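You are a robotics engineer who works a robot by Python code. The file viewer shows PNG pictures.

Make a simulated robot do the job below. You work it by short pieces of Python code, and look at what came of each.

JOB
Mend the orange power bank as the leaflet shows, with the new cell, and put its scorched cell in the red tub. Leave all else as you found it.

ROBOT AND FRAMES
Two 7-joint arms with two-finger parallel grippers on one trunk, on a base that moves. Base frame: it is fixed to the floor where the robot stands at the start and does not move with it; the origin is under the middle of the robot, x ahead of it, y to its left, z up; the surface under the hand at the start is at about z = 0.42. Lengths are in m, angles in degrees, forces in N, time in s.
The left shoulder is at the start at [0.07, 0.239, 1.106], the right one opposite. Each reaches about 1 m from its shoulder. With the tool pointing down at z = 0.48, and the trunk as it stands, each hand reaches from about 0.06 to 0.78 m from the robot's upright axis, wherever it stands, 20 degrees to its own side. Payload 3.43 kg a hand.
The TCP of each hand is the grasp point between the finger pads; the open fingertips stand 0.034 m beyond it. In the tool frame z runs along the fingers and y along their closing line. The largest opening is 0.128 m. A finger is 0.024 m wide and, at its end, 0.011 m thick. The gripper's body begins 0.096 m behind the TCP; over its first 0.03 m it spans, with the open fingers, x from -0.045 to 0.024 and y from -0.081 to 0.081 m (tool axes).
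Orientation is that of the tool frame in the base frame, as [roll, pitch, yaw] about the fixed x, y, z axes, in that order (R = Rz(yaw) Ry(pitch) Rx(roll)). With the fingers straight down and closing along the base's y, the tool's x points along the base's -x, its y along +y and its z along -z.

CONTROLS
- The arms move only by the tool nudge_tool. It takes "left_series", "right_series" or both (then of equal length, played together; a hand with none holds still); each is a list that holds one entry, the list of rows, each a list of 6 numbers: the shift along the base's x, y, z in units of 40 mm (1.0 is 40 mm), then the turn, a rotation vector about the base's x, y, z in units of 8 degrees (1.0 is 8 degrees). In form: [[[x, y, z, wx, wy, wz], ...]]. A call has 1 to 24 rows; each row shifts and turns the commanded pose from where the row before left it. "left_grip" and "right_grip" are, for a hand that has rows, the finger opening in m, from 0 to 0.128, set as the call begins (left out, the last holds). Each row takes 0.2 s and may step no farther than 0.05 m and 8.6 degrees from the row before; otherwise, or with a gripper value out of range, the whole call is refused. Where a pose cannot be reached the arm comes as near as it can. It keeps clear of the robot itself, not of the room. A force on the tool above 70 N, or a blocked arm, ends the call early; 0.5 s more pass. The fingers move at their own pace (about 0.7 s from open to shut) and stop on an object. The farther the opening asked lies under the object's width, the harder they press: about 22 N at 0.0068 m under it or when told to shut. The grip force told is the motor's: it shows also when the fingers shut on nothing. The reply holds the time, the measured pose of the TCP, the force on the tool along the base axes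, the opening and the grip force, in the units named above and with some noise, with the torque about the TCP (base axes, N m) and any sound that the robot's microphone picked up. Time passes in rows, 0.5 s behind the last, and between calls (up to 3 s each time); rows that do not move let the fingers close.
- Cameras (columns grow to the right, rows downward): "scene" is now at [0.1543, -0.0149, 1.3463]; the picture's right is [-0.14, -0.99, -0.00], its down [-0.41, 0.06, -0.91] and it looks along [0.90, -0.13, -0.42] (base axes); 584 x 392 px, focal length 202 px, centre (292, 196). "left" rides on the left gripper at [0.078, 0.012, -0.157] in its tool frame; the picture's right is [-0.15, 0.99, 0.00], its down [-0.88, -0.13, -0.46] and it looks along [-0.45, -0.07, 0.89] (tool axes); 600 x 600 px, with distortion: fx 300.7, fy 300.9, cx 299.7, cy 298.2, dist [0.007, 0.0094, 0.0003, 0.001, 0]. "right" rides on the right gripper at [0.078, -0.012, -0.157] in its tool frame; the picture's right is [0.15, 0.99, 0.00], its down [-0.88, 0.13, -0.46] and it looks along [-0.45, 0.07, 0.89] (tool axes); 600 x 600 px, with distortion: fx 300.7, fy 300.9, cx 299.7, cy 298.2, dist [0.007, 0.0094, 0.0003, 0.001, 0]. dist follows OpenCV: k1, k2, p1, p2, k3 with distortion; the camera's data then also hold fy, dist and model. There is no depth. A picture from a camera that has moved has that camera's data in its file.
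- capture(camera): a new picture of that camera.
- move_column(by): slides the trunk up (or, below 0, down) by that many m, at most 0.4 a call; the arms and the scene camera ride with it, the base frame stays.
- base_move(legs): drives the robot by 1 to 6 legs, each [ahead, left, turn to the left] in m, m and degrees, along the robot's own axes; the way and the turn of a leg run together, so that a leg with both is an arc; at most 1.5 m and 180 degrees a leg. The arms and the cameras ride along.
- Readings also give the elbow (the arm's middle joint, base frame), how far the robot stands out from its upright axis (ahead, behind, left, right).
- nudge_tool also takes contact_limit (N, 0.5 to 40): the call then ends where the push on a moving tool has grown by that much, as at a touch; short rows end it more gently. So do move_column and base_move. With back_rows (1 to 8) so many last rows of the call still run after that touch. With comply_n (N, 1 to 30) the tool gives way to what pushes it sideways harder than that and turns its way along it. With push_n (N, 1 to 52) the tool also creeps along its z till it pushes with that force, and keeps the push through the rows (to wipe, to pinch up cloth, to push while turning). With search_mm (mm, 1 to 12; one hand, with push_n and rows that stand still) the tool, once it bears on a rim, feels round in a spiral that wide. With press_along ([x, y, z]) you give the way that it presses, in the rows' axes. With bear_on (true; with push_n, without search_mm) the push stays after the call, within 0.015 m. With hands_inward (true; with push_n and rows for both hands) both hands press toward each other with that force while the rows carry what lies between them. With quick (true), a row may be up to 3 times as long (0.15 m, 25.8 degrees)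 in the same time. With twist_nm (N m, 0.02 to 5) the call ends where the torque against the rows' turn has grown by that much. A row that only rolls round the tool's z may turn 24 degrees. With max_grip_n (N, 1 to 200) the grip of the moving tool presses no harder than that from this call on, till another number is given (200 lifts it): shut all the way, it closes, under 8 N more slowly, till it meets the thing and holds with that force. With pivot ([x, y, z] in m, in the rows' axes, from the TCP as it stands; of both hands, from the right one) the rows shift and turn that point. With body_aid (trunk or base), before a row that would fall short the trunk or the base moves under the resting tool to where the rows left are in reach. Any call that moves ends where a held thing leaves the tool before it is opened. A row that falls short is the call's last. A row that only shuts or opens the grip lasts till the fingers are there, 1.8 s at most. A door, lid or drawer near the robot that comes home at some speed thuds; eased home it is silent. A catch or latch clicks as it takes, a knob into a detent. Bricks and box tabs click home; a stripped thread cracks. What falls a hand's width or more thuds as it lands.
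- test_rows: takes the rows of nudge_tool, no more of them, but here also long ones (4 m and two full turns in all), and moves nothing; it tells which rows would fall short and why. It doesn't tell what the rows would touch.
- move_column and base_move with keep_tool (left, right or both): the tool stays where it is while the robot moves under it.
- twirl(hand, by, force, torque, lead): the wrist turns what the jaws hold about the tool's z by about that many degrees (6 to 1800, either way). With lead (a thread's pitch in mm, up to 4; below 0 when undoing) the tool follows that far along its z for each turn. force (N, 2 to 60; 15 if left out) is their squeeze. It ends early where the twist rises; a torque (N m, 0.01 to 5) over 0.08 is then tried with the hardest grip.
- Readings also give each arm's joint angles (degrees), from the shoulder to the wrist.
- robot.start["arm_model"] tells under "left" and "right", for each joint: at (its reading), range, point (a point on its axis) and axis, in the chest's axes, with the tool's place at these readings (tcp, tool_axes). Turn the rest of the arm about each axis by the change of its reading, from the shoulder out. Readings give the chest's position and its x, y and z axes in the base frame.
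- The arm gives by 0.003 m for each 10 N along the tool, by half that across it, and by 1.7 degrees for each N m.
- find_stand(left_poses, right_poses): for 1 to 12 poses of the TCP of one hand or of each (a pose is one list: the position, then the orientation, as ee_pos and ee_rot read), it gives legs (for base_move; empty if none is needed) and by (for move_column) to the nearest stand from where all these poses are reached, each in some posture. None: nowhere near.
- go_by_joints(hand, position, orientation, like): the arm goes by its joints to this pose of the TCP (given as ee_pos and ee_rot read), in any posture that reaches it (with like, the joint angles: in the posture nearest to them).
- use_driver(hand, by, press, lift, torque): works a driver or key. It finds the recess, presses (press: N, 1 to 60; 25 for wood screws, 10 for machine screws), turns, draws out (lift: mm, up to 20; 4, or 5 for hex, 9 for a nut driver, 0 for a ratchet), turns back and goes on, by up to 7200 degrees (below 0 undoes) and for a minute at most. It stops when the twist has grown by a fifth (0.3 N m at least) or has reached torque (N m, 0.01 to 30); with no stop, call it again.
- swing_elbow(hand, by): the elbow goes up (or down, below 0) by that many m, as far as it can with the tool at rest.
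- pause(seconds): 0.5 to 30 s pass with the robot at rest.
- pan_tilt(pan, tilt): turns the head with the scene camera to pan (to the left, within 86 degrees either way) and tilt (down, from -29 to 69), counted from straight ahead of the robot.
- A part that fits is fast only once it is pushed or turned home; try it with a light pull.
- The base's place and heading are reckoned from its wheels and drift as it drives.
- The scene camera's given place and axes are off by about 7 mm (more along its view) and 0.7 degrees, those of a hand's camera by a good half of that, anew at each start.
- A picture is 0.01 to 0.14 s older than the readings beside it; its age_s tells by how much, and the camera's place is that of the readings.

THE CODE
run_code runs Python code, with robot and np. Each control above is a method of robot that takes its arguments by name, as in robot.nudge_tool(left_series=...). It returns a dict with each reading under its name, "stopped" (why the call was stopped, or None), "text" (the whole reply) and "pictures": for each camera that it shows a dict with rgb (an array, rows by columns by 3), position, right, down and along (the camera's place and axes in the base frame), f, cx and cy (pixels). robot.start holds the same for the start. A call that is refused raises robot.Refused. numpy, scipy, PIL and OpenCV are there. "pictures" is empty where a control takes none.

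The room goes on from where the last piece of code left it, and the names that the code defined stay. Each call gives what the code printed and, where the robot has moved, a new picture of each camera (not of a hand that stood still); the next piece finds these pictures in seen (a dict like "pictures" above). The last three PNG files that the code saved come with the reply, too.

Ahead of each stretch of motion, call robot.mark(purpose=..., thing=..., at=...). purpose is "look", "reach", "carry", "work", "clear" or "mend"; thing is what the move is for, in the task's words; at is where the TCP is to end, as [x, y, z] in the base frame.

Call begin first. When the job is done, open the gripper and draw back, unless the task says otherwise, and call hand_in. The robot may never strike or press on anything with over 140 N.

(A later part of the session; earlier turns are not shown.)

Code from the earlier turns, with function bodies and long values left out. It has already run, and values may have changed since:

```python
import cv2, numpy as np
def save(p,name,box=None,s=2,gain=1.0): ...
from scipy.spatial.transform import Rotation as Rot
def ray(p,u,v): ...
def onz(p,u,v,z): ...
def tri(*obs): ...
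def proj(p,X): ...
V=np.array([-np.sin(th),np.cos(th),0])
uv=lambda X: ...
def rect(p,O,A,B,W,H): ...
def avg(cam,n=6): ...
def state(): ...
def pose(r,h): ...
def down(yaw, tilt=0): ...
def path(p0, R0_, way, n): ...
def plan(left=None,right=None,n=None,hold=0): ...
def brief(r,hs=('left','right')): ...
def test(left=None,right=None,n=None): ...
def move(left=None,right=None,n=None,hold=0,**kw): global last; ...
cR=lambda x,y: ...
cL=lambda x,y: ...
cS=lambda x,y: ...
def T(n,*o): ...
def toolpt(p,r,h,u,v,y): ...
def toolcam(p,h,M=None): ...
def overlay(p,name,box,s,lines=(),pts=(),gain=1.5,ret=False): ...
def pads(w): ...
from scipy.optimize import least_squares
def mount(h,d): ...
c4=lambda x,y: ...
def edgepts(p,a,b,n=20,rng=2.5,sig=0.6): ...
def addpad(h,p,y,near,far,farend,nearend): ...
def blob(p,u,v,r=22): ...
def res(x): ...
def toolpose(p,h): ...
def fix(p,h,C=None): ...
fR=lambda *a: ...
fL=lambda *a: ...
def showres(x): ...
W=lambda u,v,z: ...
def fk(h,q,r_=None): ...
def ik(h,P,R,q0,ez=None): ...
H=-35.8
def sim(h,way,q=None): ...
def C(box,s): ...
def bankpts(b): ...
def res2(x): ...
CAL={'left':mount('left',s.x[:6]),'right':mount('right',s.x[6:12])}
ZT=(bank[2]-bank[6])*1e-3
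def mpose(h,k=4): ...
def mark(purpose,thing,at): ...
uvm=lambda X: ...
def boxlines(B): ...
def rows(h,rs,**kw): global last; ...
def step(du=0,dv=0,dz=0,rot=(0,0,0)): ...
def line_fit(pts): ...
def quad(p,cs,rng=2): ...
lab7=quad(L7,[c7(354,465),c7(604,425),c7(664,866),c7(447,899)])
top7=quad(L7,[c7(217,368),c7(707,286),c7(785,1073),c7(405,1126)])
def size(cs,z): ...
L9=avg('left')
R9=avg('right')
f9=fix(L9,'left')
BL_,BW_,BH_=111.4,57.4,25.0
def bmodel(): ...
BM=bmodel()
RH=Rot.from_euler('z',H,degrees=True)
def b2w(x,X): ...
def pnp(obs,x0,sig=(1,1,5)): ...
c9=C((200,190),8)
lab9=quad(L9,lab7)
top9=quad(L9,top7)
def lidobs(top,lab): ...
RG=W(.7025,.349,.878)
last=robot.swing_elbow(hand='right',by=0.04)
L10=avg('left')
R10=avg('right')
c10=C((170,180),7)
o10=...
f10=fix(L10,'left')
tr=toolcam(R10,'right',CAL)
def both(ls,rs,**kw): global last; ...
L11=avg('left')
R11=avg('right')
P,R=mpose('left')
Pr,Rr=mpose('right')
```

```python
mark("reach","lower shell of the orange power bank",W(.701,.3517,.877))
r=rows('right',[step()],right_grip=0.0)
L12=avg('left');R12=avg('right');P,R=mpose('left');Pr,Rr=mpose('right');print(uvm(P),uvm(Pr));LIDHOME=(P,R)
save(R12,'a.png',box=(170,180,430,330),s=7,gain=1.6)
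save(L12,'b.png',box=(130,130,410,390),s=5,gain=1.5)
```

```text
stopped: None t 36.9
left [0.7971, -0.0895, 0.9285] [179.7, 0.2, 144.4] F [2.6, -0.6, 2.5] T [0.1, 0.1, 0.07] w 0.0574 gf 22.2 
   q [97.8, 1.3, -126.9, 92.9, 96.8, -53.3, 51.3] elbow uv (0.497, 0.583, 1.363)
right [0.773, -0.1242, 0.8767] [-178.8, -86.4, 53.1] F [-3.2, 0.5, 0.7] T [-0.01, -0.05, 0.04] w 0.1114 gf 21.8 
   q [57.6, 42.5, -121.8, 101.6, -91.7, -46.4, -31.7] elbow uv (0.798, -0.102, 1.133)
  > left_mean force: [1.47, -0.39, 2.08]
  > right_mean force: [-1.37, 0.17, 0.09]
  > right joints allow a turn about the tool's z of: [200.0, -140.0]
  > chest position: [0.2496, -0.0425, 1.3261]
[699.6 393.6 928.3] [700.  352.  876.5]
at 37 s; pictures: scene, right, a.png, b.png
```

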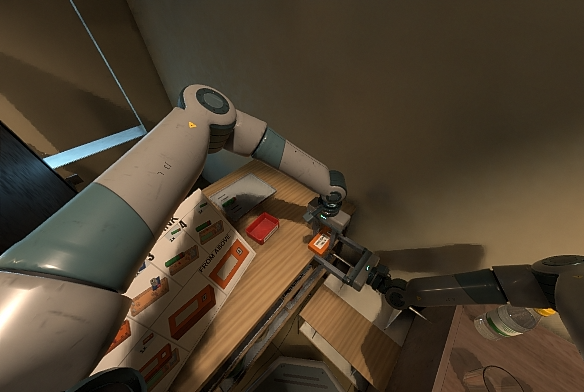

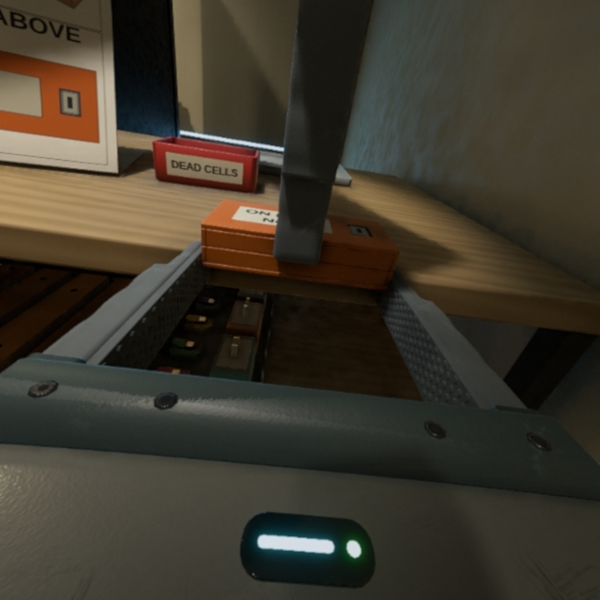

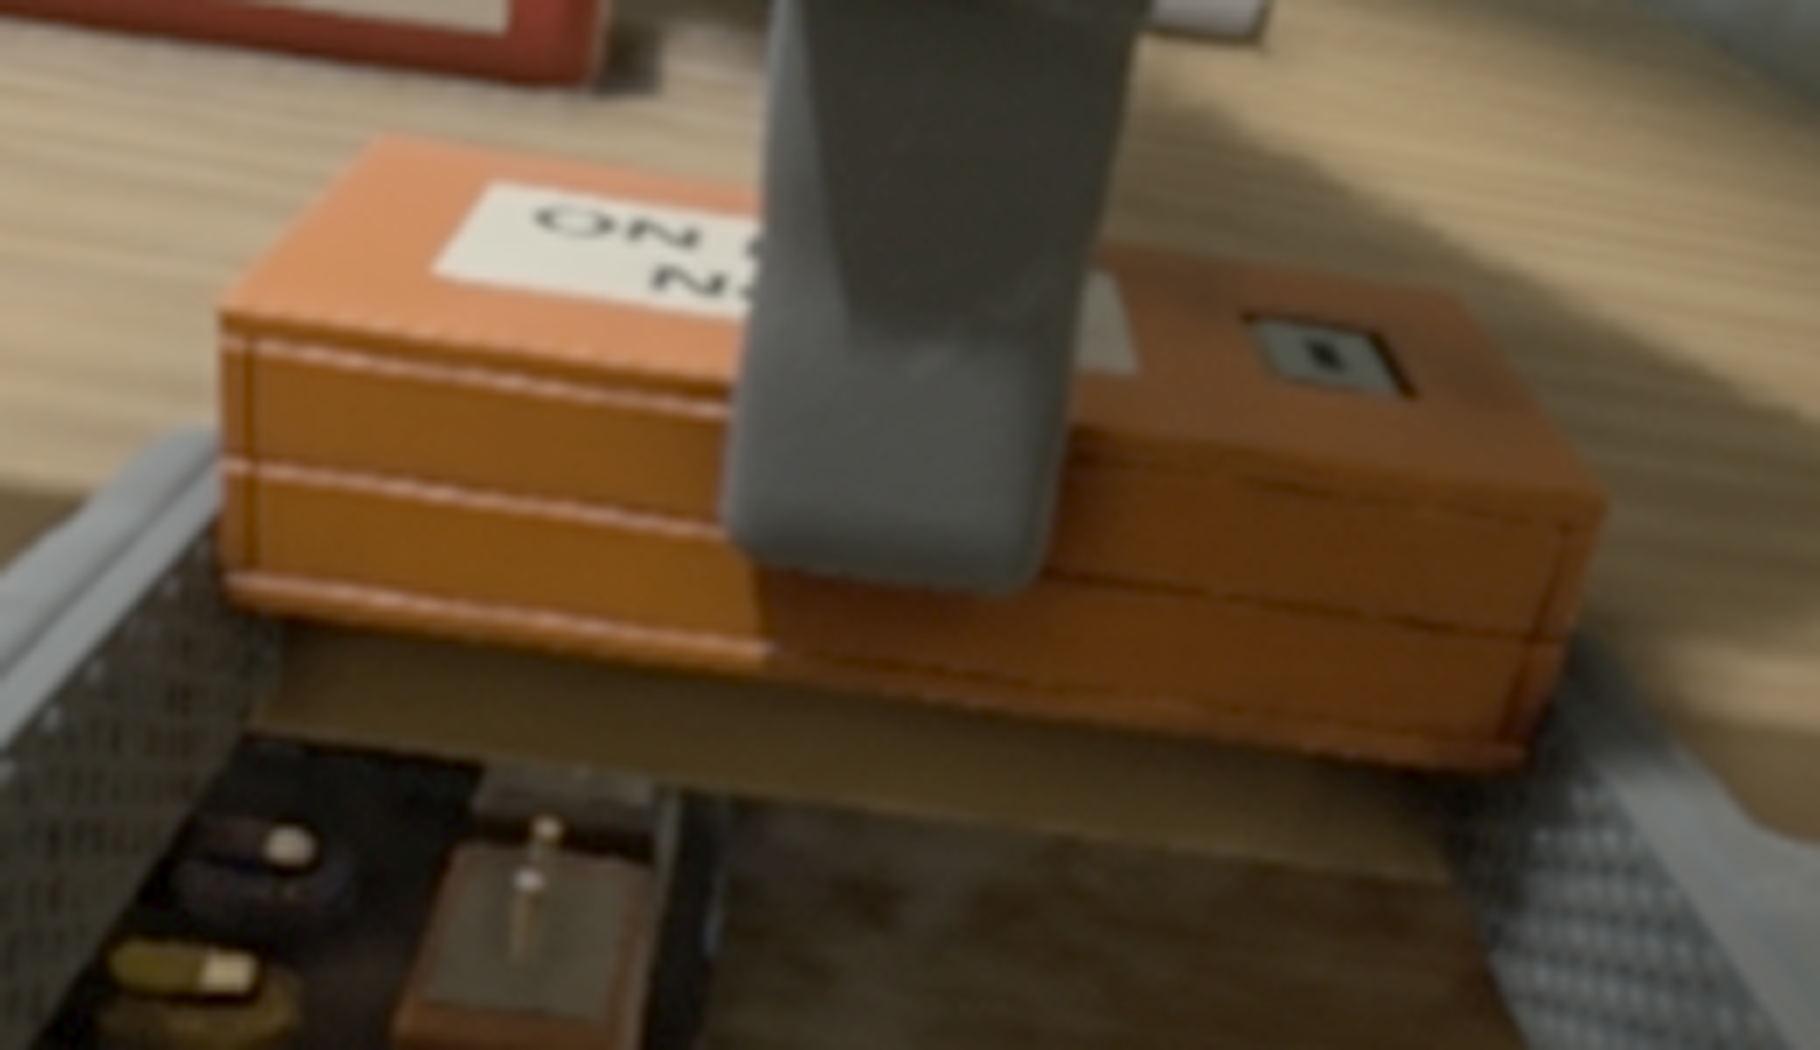

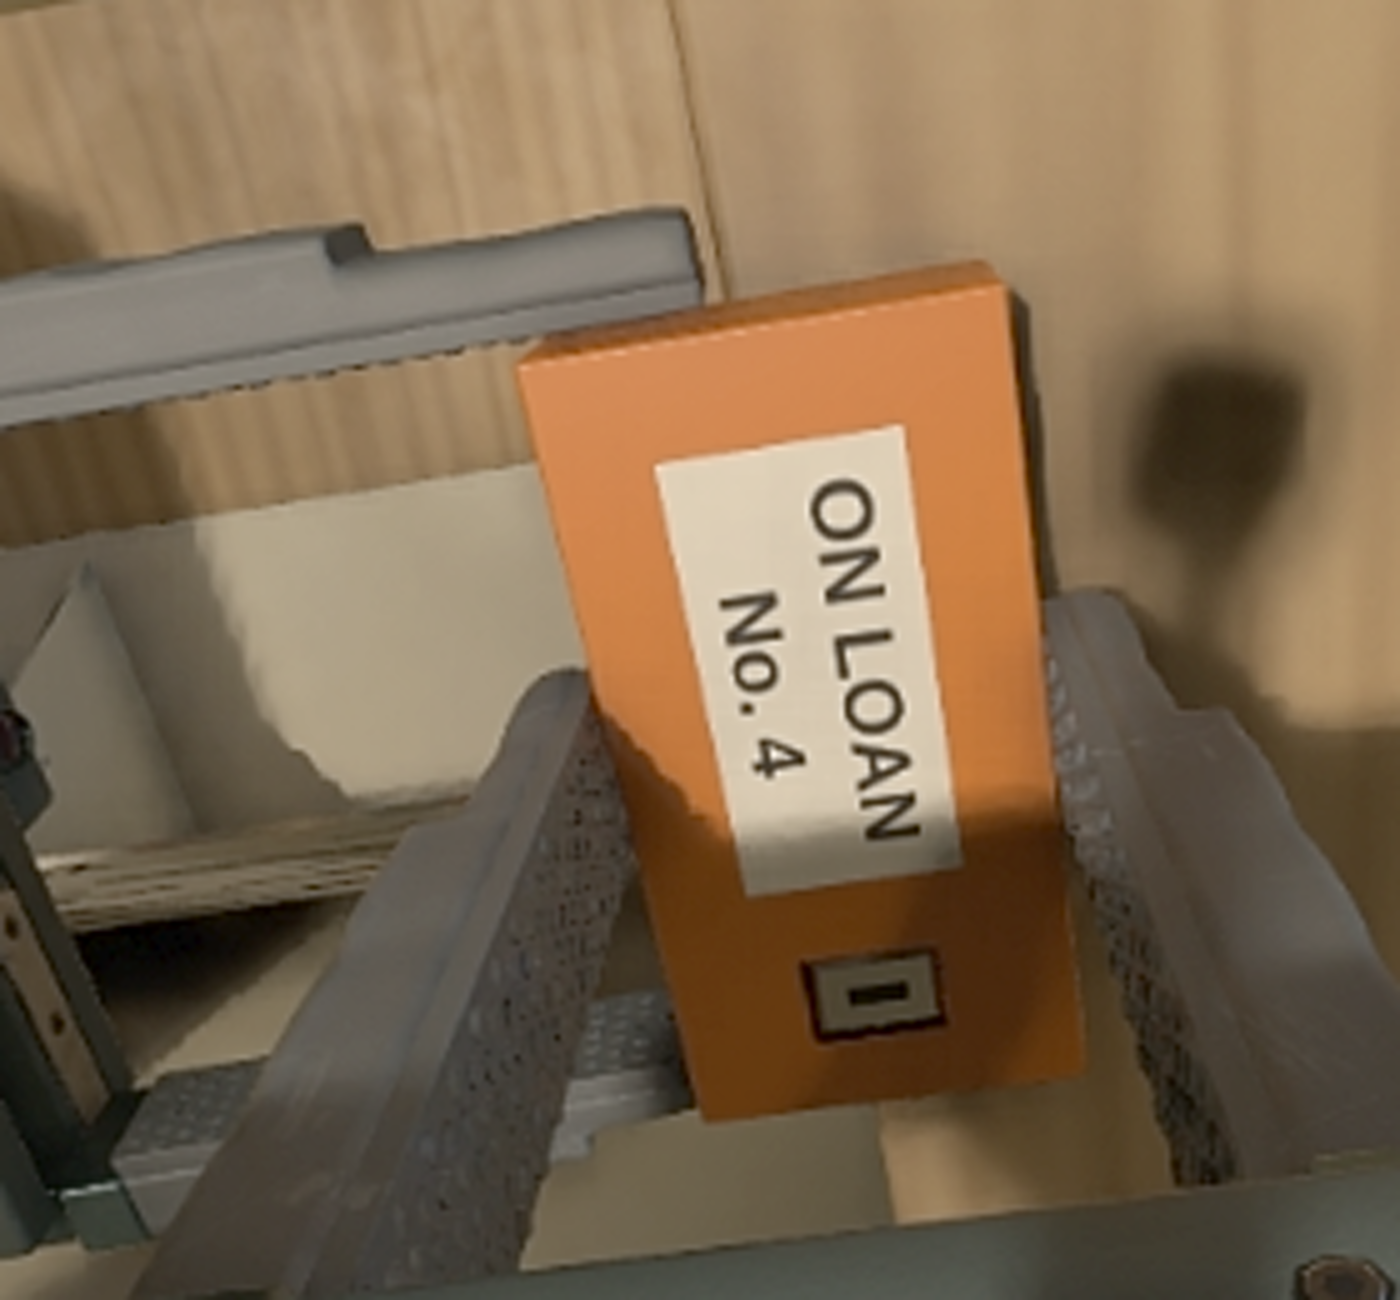

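```python
mark("work","lid of the orange power bank",W(.6996,.3936,.9355))
r=rows('left',[step(0.05,0,1)]*7+[step()]*2)
R13=avg('right');L13=avg('left')
save(R13,'a.png',box=(170,160,430,330),s=7,gain=1.6)
print(quad(L13,lab7)-lab7)
```

```text
stopped: None t 38.8
left [0.7986, -0.0893, 0.9352] [179.8, 0.5, 144.2] F [-0.2, -0.4, 0.2] T [0.04, 0.0, -0.02] w 0.0574 gf 21.7 
   q [98.5, 1.4, -127.0, 93.3, 97.2, -52.9, 51.2] elbow uv (0.495, 0.583, 1.37)
right [0.7736, -0.1247, 0.8768] [-177.7, -86.5, 52.0] F [0.1, -1.1, 0.6] T [-0.04, 0.0, -0.02] w 0.1114 gf 22.4 
   q [57.4, 42.4, -121.8, 101.4, -91.7, -46.5, -31.6] elbow uv (0.797, -0.102, 1.134)
  > left_mean force: [-0.12, -0.05, -0.27]
  > right_mean force: [0.17, -0.37, 0.11]
  > left joints allow a turn about the tool's z of: [220.0, -130.0]
  > chest position: [0.2496, -0.0426, 1.3277]
  > heard: pop
[[ 0.0237 -0.1514]
 [-0.0243 -0.0256]
 [ 0.0316 -0.0442]
 [-0.0974 -0.1136]]
at 39 s; pictures: scene, left, a.png
```

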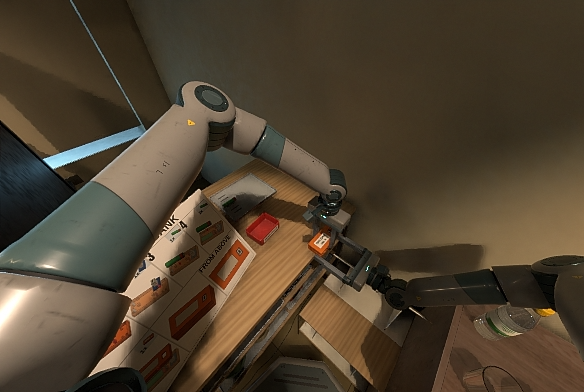

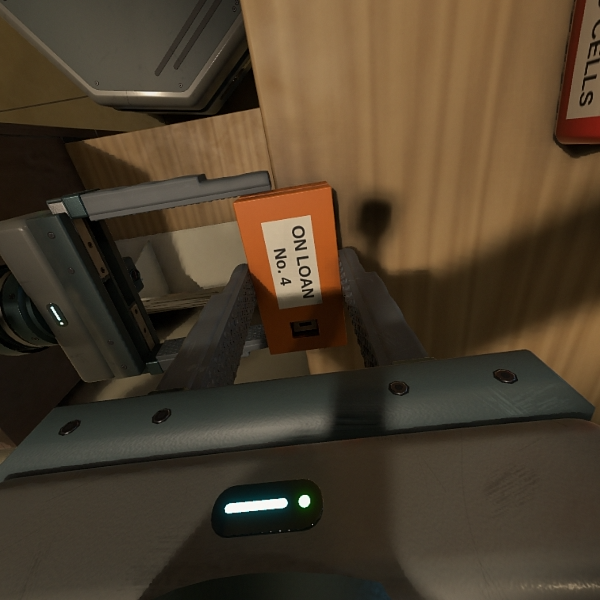

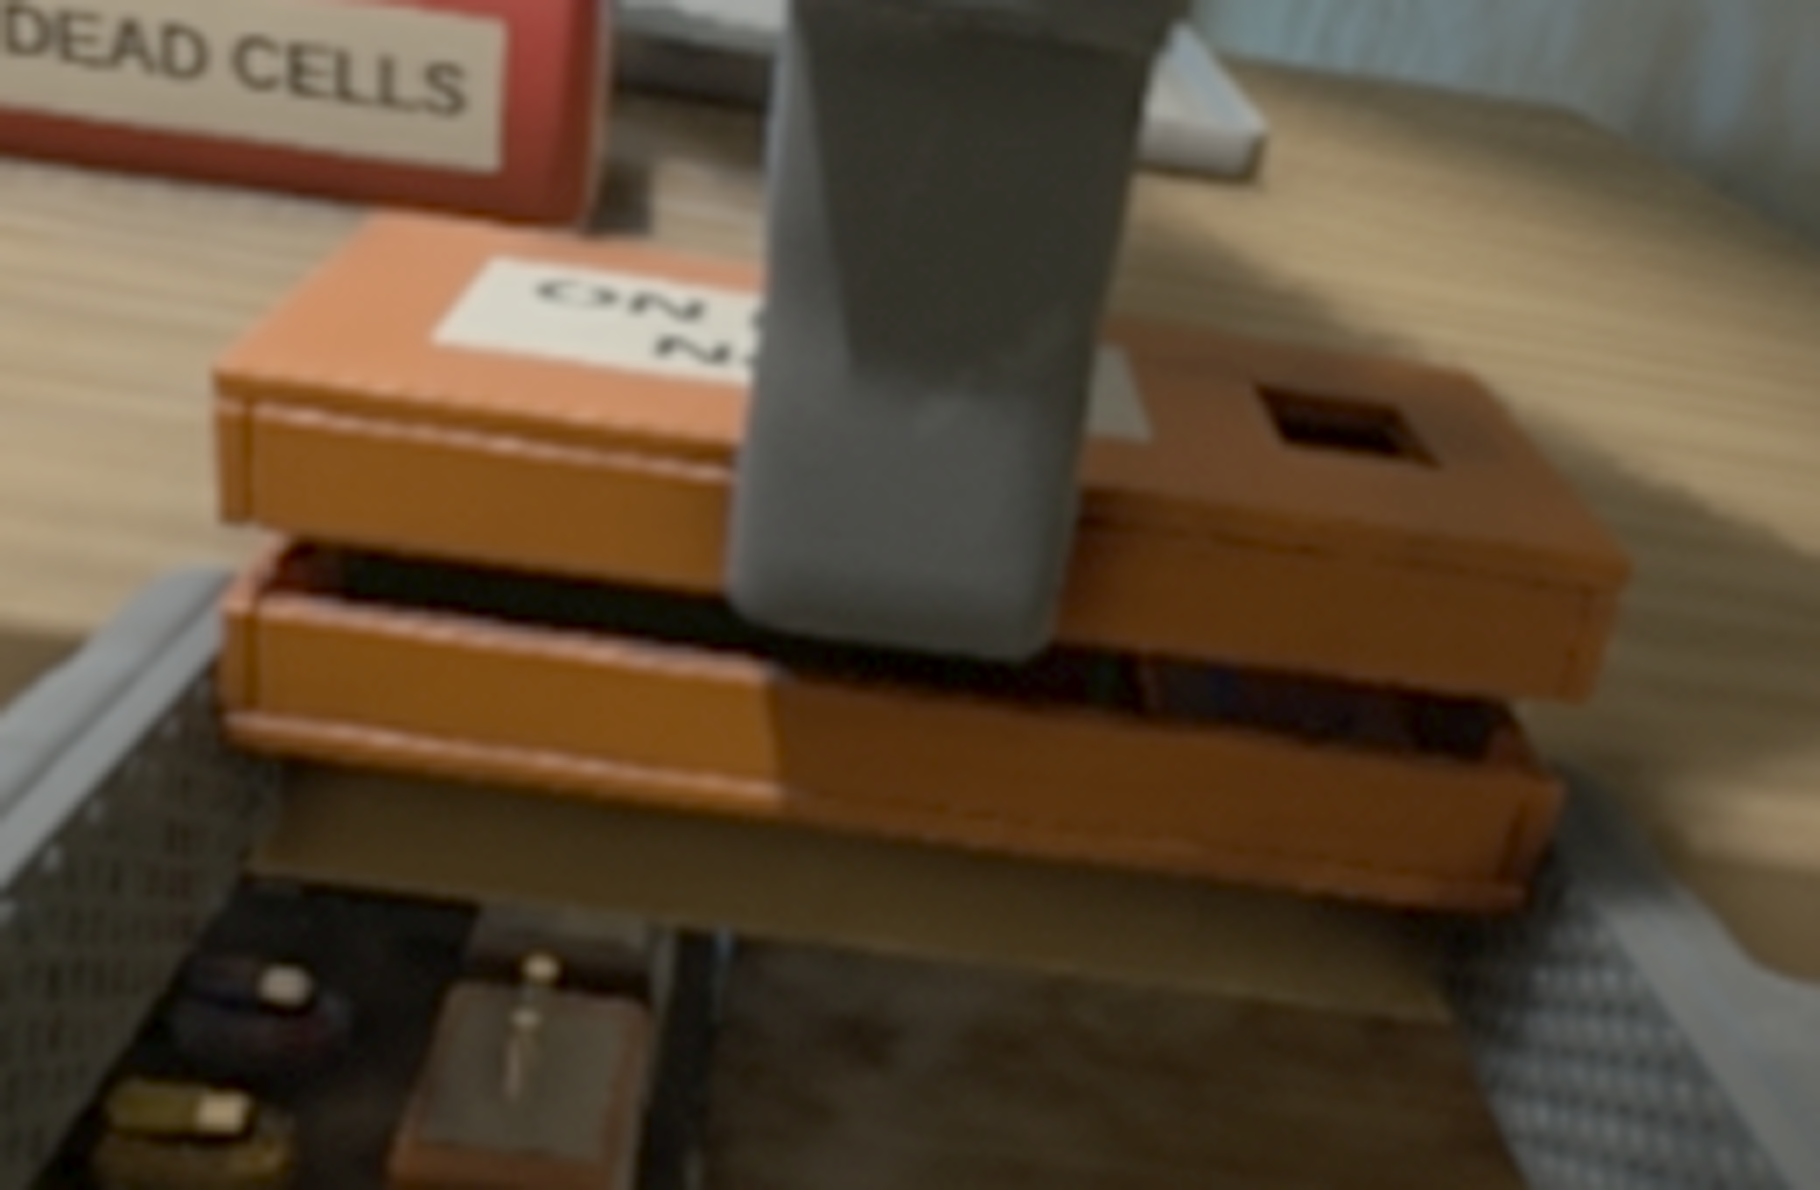

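```python
LP=W(.74,.49,.916)
mark("carry","lid of the orange power bank",LP)
r=move(left=[(W(.70,.394,.958),down(H)),(W(.715,.43,.966),down(H)),(W(.738,.485,.95),down(H)),(W(.74,.49,.923),down(H))],n=12)
L14=avg('left');R14=avg('right');print(uvm(mpose('left')[0]))
save(R14,'a.png',box=(170,160,430,330),s=7,gain=1.6)
save(L14,'b.png',box=(70,130,270,360),s=6,gain=1.5)
```

```text
stopped: None t 41.8
left [0.8858, -0.0376, 0.9215] [-179.8, 0.0, 144.2] F [-0.4, 0.0, -0.1] T [-0.01, 0.03, -0.01] w 0.0574 gf 21.7 
   q [94.7, 6.0, -126.0, 79.1, 102.9, -56.2, 31.9] elbow uv (0.475, 0.608, 1.342)
  > left joints allow a turn about the tool's z of: [200.0, -150.0]
  > chest position: [0.2501, -0.0431, 1.3248]
[740.3 488.2 921.4]
at 42 s; pictures: scene, left, a.png, b.png
```

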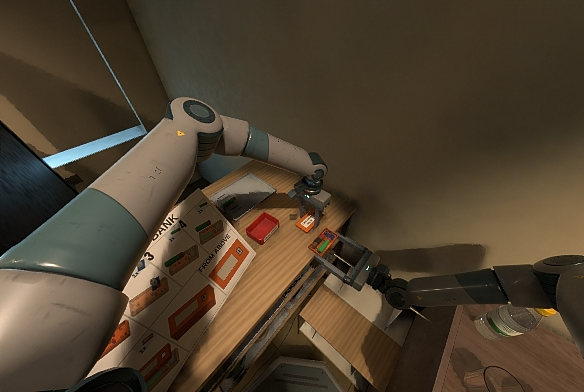

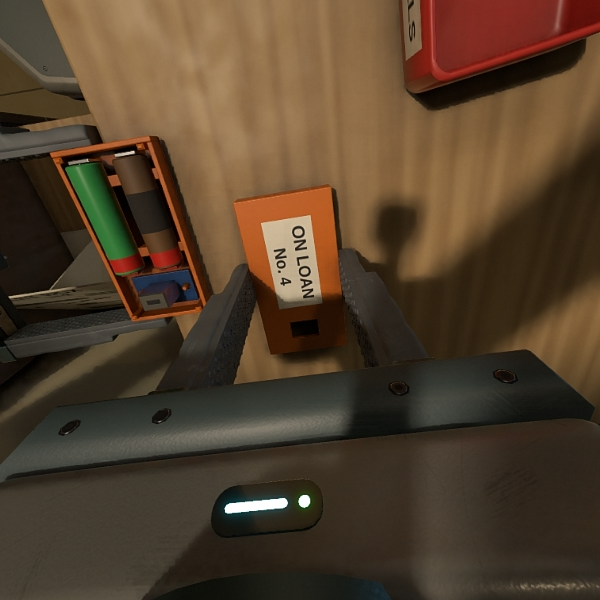

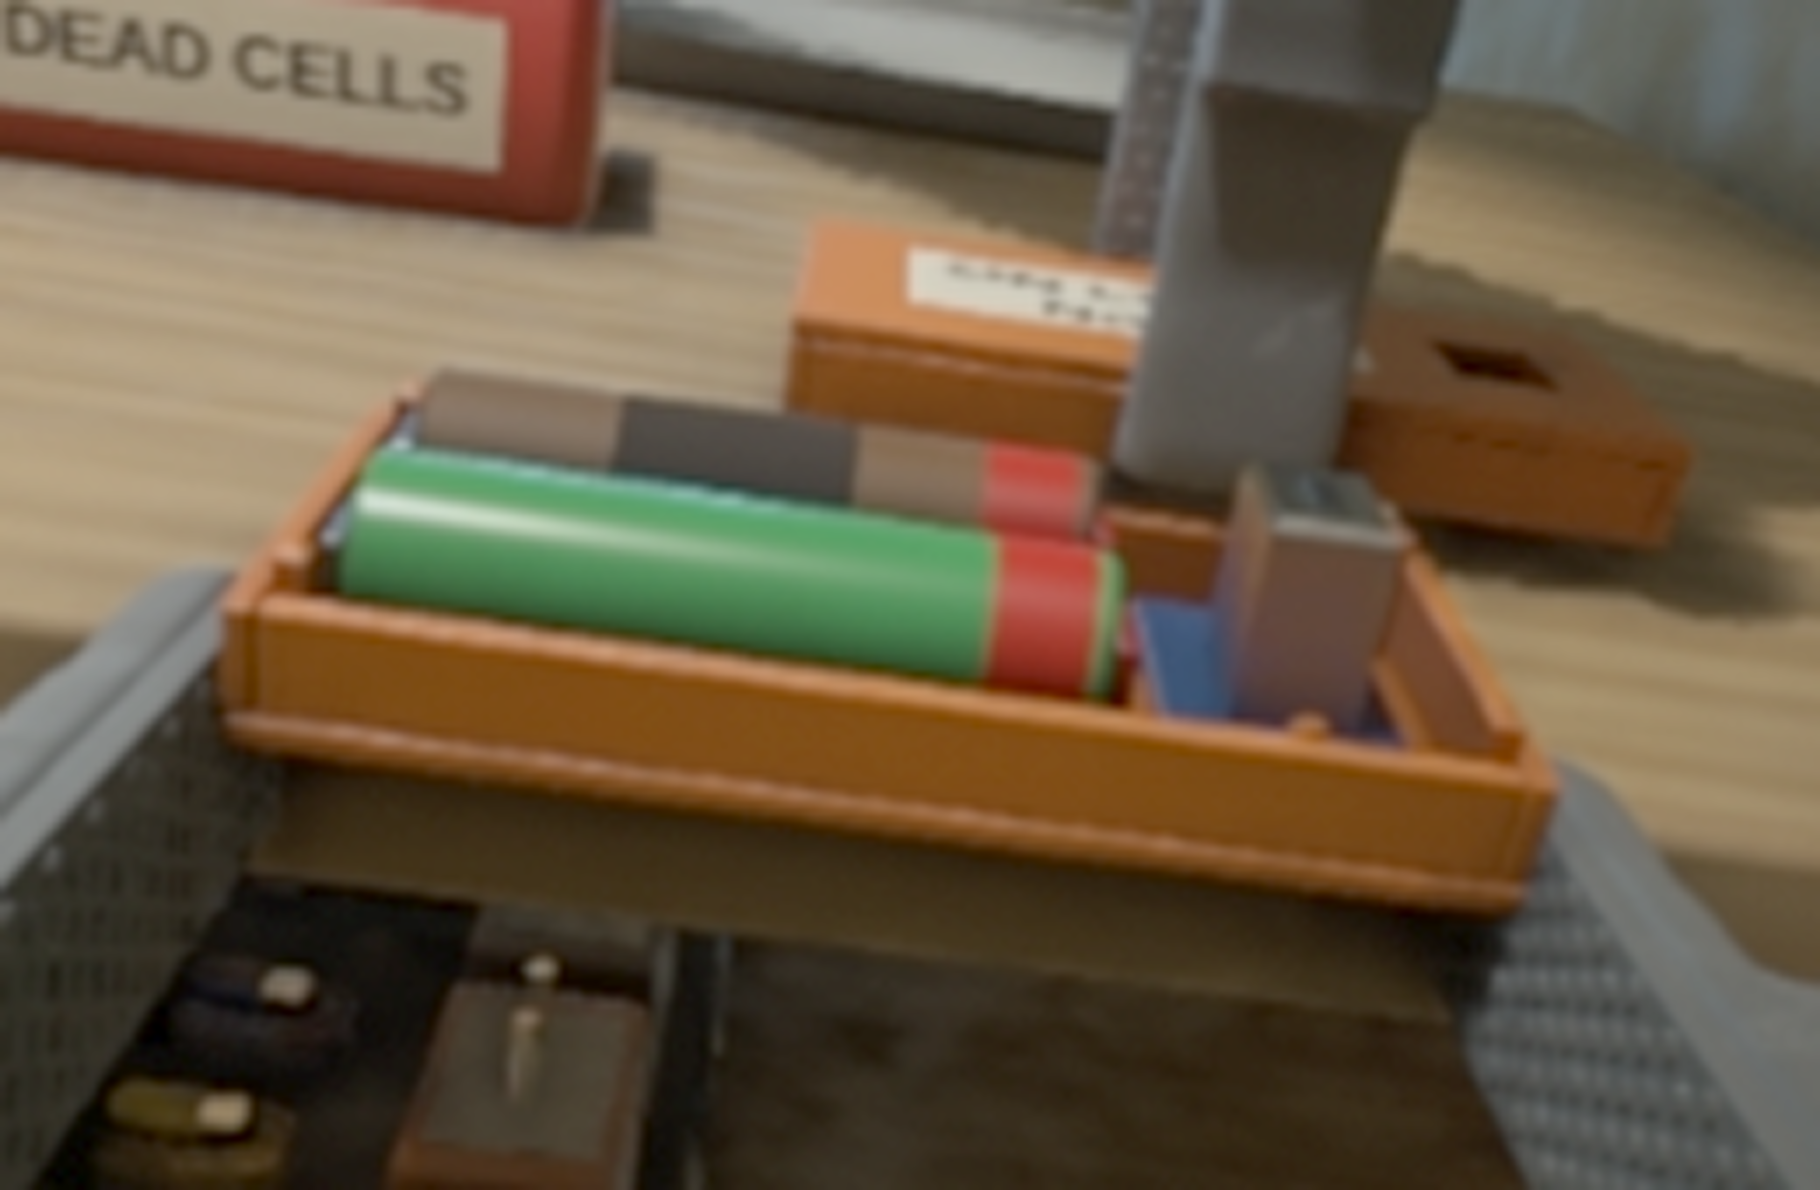

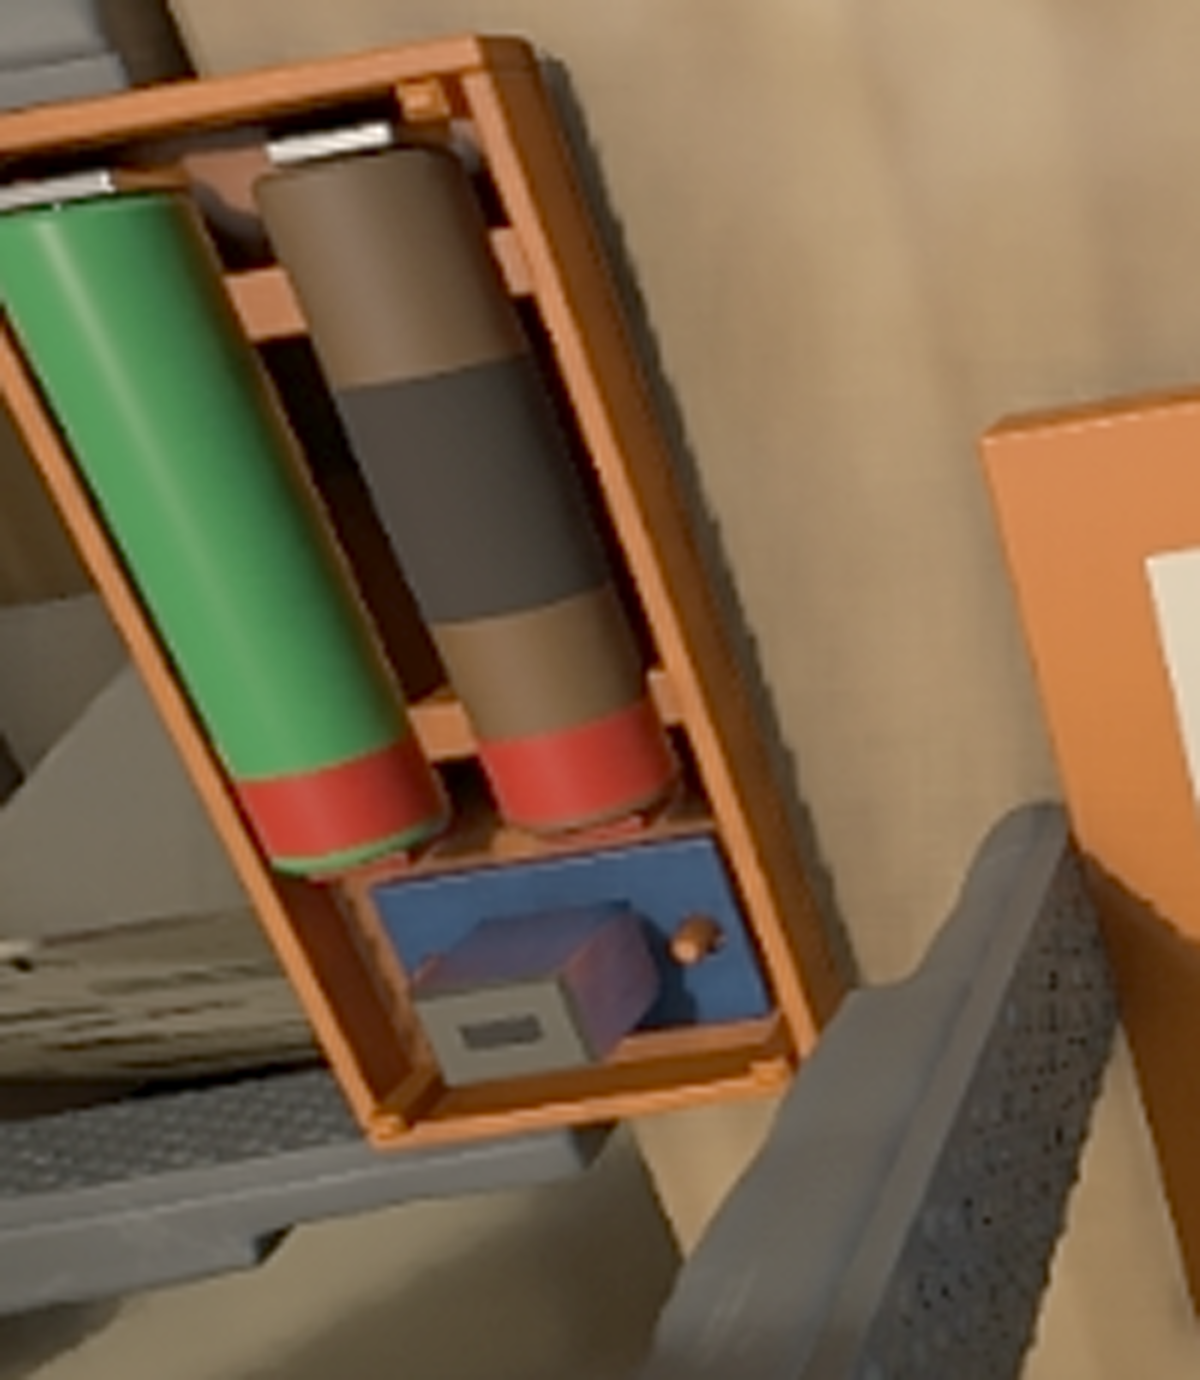

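```python
mark("carry","lid of the orange power bank",LP)
r=rows('left',[step(0,0,-1.5)]*2+[step(0,0,-0.8)]*4,contact_limit=2.0)
L15=avg('left');LIDSET=mpose('left');print(uvm(LIDSET[0]));print(quad(L15,lab7)-lab7)
save(L15,'a.png',box=(30,120,180,220),s=11,gain=1.5)
save(L15,'b.png',box=(80,230,220,335),s=11,gain=1.6)
```

```text
stopped: None t 43.1
left [0.886, -0.0362, 0.918] [-179.8, 0.0, 144.2] F [-0.4, 0.6, -0.1] T [0.0, -0.04, -0.02] w 0.0574 gf 22.5 
   q [94.2, 6.0, -126.0, 78.7, 102.7, -56.1, 31.8] elbow uv (0.479, 0.611, 1.335)
right [0.7735, -0.1245, 0.8768] [-177.8, -86.5, 52.0] F [-0.4, -0.3, -1.0] T [-0.02, -0.01, -0.03] w 0.1114 gf 21.9 
   q [57.7, 42.7, -121.7, 102.0, -91.4, -46.2, -32.0] elbow uv (0.798, -0.104, 1.135)
  > left joints allow a turn about the tool's z of: [200.0, -150.0]
  > chest position: [0.2502, -0.0431, 1.3248]
[740.4 489.  917.6]
[[ 0.0061 -0.1327]
 [-0.0235 -0.0425]
 [ 0.0137 -0.0901]
 [-0.0395 -0.0998]]
at 43 s; pictures: scene, left, a.png, b.png
```

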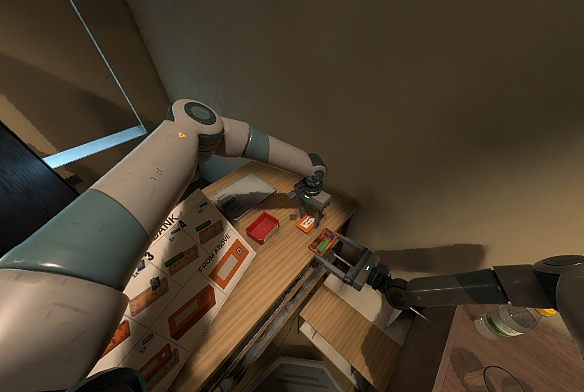

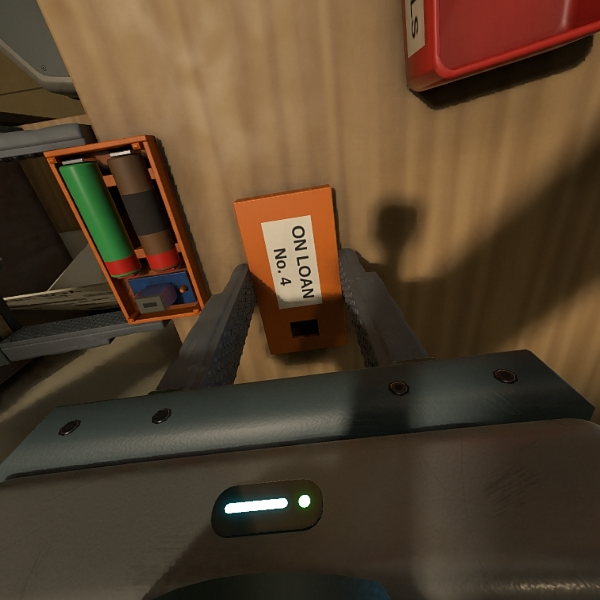

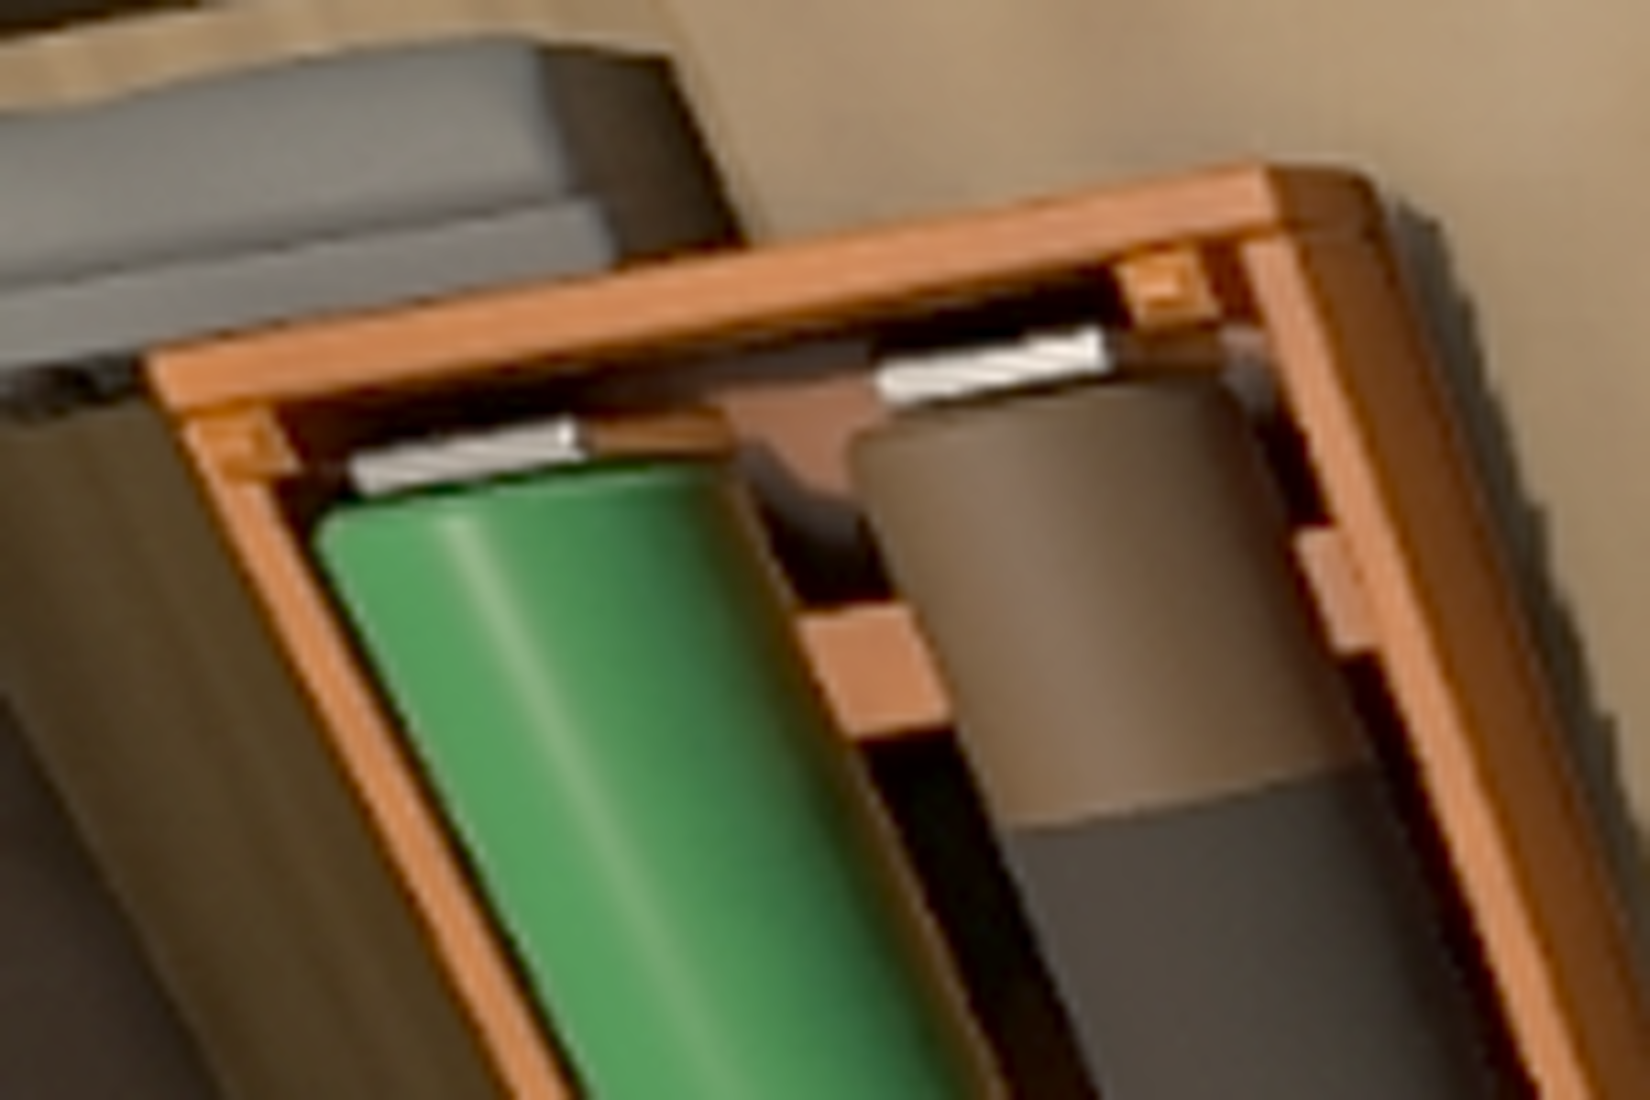

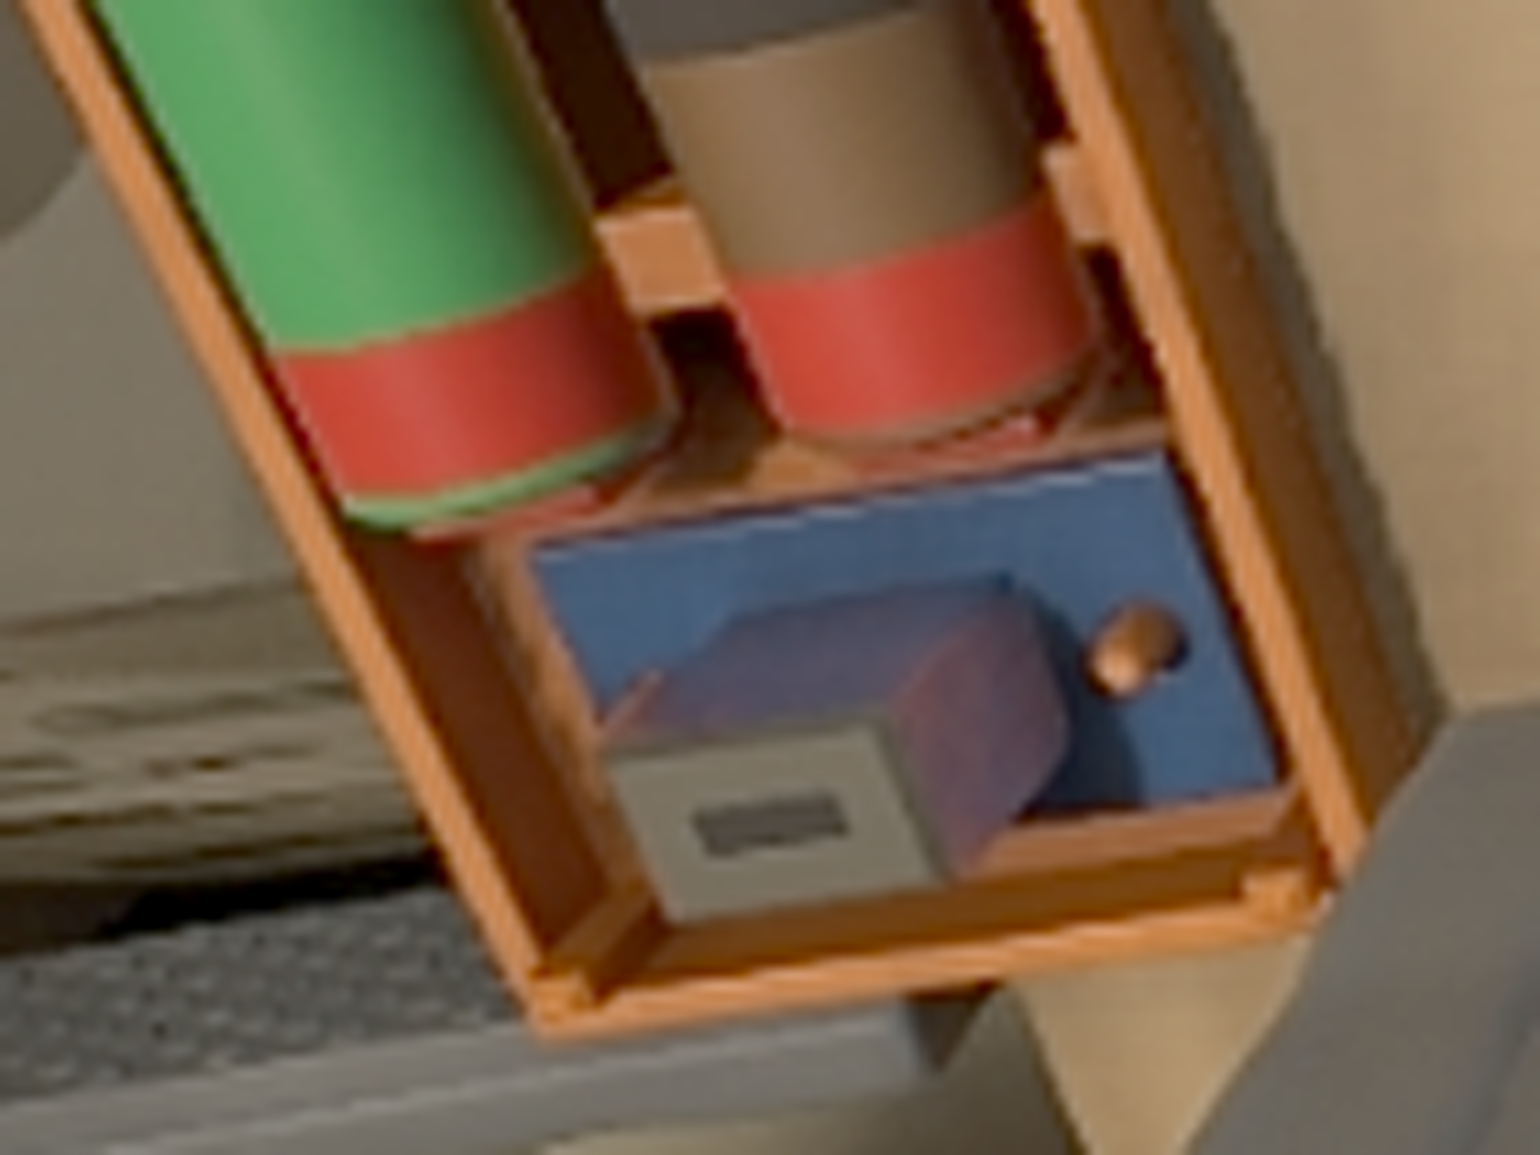

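```python
r=rows('left',[step(0,0,-0.7)]*4,contact_limit=2.0)
L16=avg('left');LIDSET=mpose('left');print(uvm(LIDSET[0]));print(quad(L16,lab7)-lab7)
ca=C((30,120),11);cb=C((80,230),11);cr=C((170,160),7)
f15=fix(L15,'left');f14=fix(R14,'right')
rim15=quad(L15,[ca(138,356),ca(1263,160),cb(1385,922),cb(537,1040)])
xl=pnp([(f15,dict(s1=rim15[0],s2=rim15[1],s3=rim15[2],s4=rim15[3]))],[702,393,878.7,0,0,0],sig=(.3,.3,5))
xr=pnp([(f14,dict(s1=cr(219,601),s4=cr(1562,787),b1=cr(218,738),b4=cr(1522,915),s3=cr(1410,540)))],[702,393,878.7,0,0,0],sig=(.3,.3,5))
def bcam(p,x):
    Rb=(RH*Rot.from_euler('xyz',x[3:6],degrees=True)).inv();q=dict(p)
    q.update(position=Rb.apply(p['position']*1e3-W(*x[:3])),right=Rb.apply(p['right']),down=Rb.apply(p['down']),along=Rb.apply(p['along']));return q
bl=bcam(f15,xl);br=bcam(f14,xr)
print('post near',tri((bl,*ca(230,442)),(br,*cr(288,545))))
print('post far',tri((bl,*ca(1158,290)),(br,*cr(405,385))))
print('post +u near',tri((bl,*cb(558,1000)),(br,*cr(1510,728))))
print('usb',tri((bl,*cb(603,762)),(br,*cr(1270,525))),tri((bl,*cb(675,922)),(br,*cr(1403,538))),tri((bl,*cb(882,718)),(br,*cr(1243,460))))
print('redplate',tri((bl,*cb(1032,428)),(br,*cr(1105,520))),tri((bl,*cb(412,538)),(br,*cr(1130,645))))
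print('plate',tri((bl,*ca(355,478)),(br,*cr(330,542))),tri((bl,*ca(880,387)),(br,*cr(398,445))))
for z in (11,13,15): print(z,[onz(bl,*q,z)[:2].round(1) for q in (ca(878,372),ca(1110,362),ca(352,462),ca(585,458),cb(1036,435),cb(415,545))])
def cyl(x0,x1,y,z,r=9):
    a=np.linspace(0,2*np.pi,40);return [[[x,y+r*np.cos(t),z+r*np.sin(t)] for t in a] for x in (x0,x1)]
LN=cyl(-47,18,12.5,12)+cyl(-47,18,-12.5,12)+[[BM['s%d'%i] for i in (1,2,3,4,1)]]
overlay(bl,'a.png',(30,120,220,335),6,LN);overlay(br,'b.png',(190,190,410,310),8,LN)
```

```text
stopped: stopped in row 4 (left hand): the force on the tool changed by as much as was asked; the commanded pose now lies on the row's line, as far along as the tool got t 44.4
left [0.8866, -0.0357, 0.915] [-179.9, 0.1, 144.2] F [-0.9, -0.4, 0.0] T [-0.05, -0.06, -0.03] w 0.0574 gf 21.8 
   q [94.0, 6.0, -126.0, 78.7, 102.4, -56.0, 31.9] elbow uv (0.477, 0.612, 1.337)
right [0.7734, -0.1245, 0.8768] [-177.7, -86.5, 52.0] F [-0.3, 0.1, -0.2] T [0.01, 0.0, 0.01] w 0.1114 gf 21.8 
   q [57.7, 42.7, -121.7, 101.9, -91.5, -46.2, -31.9] elbow uv (0.798, -0.104, 1.135)
  > left joints allow a turn about the tool's z of: [200.0, -150.0]
  > chest position: [0.25, -0.043, 1.3248]
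  > stopped in row 4 (left hand): the force on the tool changed by as much as was asked; the commanded pose now lies on the row's line, as far along as the tool got
[740.1 489.5 915.1]
[[ 0.0126 -0.1337]
 [-0.001  -0.0461]
 [ 0.0064 -0.0988]
 [-0.0499 -0.0802]]
pose [703.66 393.27 876.69  -0.04   0.02  -0.  ] rms 0.51
pose [700.74 397.18 879.16   0.65   0.86   1.75] rms 1.58
post near (array([-51.3724, -24.0888,  16.0502]), [0.1008, 0.1008])
post far (array([-50.9188,  22.9433,  15.5463]), [0.4611, 0.4611])
post +u near (array([ 51.5246, -24.302 ,  15.2902]), [0.2095, 0.2095])
usb (array([31.3139, -8.0599, 24.6638]), [0.6574, 0.6574]) (array([42.7354, -8.155 , 25.0353]), [0.0085, 0.0085]) (array([31.2512,  9.0051, 24.94  ]), [0.3919, 0.3919])
redplate (array([20.0198, 17.9067, 13.8416]), [0.6088, 0.6088]) (array([ 19.1613, -19.1754,  15.9629]), [0.5699, 0.5699])
plate (array([-49.027 , -19.6918,  15.0528]), [0.1706, 0.1706]) (array([-48.8276,   7.4053,  14.7229]), [0.5551, 0.5551])
11 [array([-50.2,   5.4]), array([-49.,  17.]), array([-50.1, -22.4]), array([-48.6, -10.8]), array([20.8, 16.7]), array([ 21.9, -22.9])]
13 [array([-50.1,   6.5]), array([-48.9,  18. ]), array([-50., -21.]), array([-48.5,  -9.5]), array([20.1, 17.7]), array([ 21.2, -21.5])]
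15 [array([-50. ,   7.7]), array([-48.8,  19. ]), array([-49.9, -19.5]), array([-48.5,  -8.2]), array([19.5, 18.7]), array([ 20.5, -20.1])]
at 44 s; pictures: scene, a.png, b.png
```

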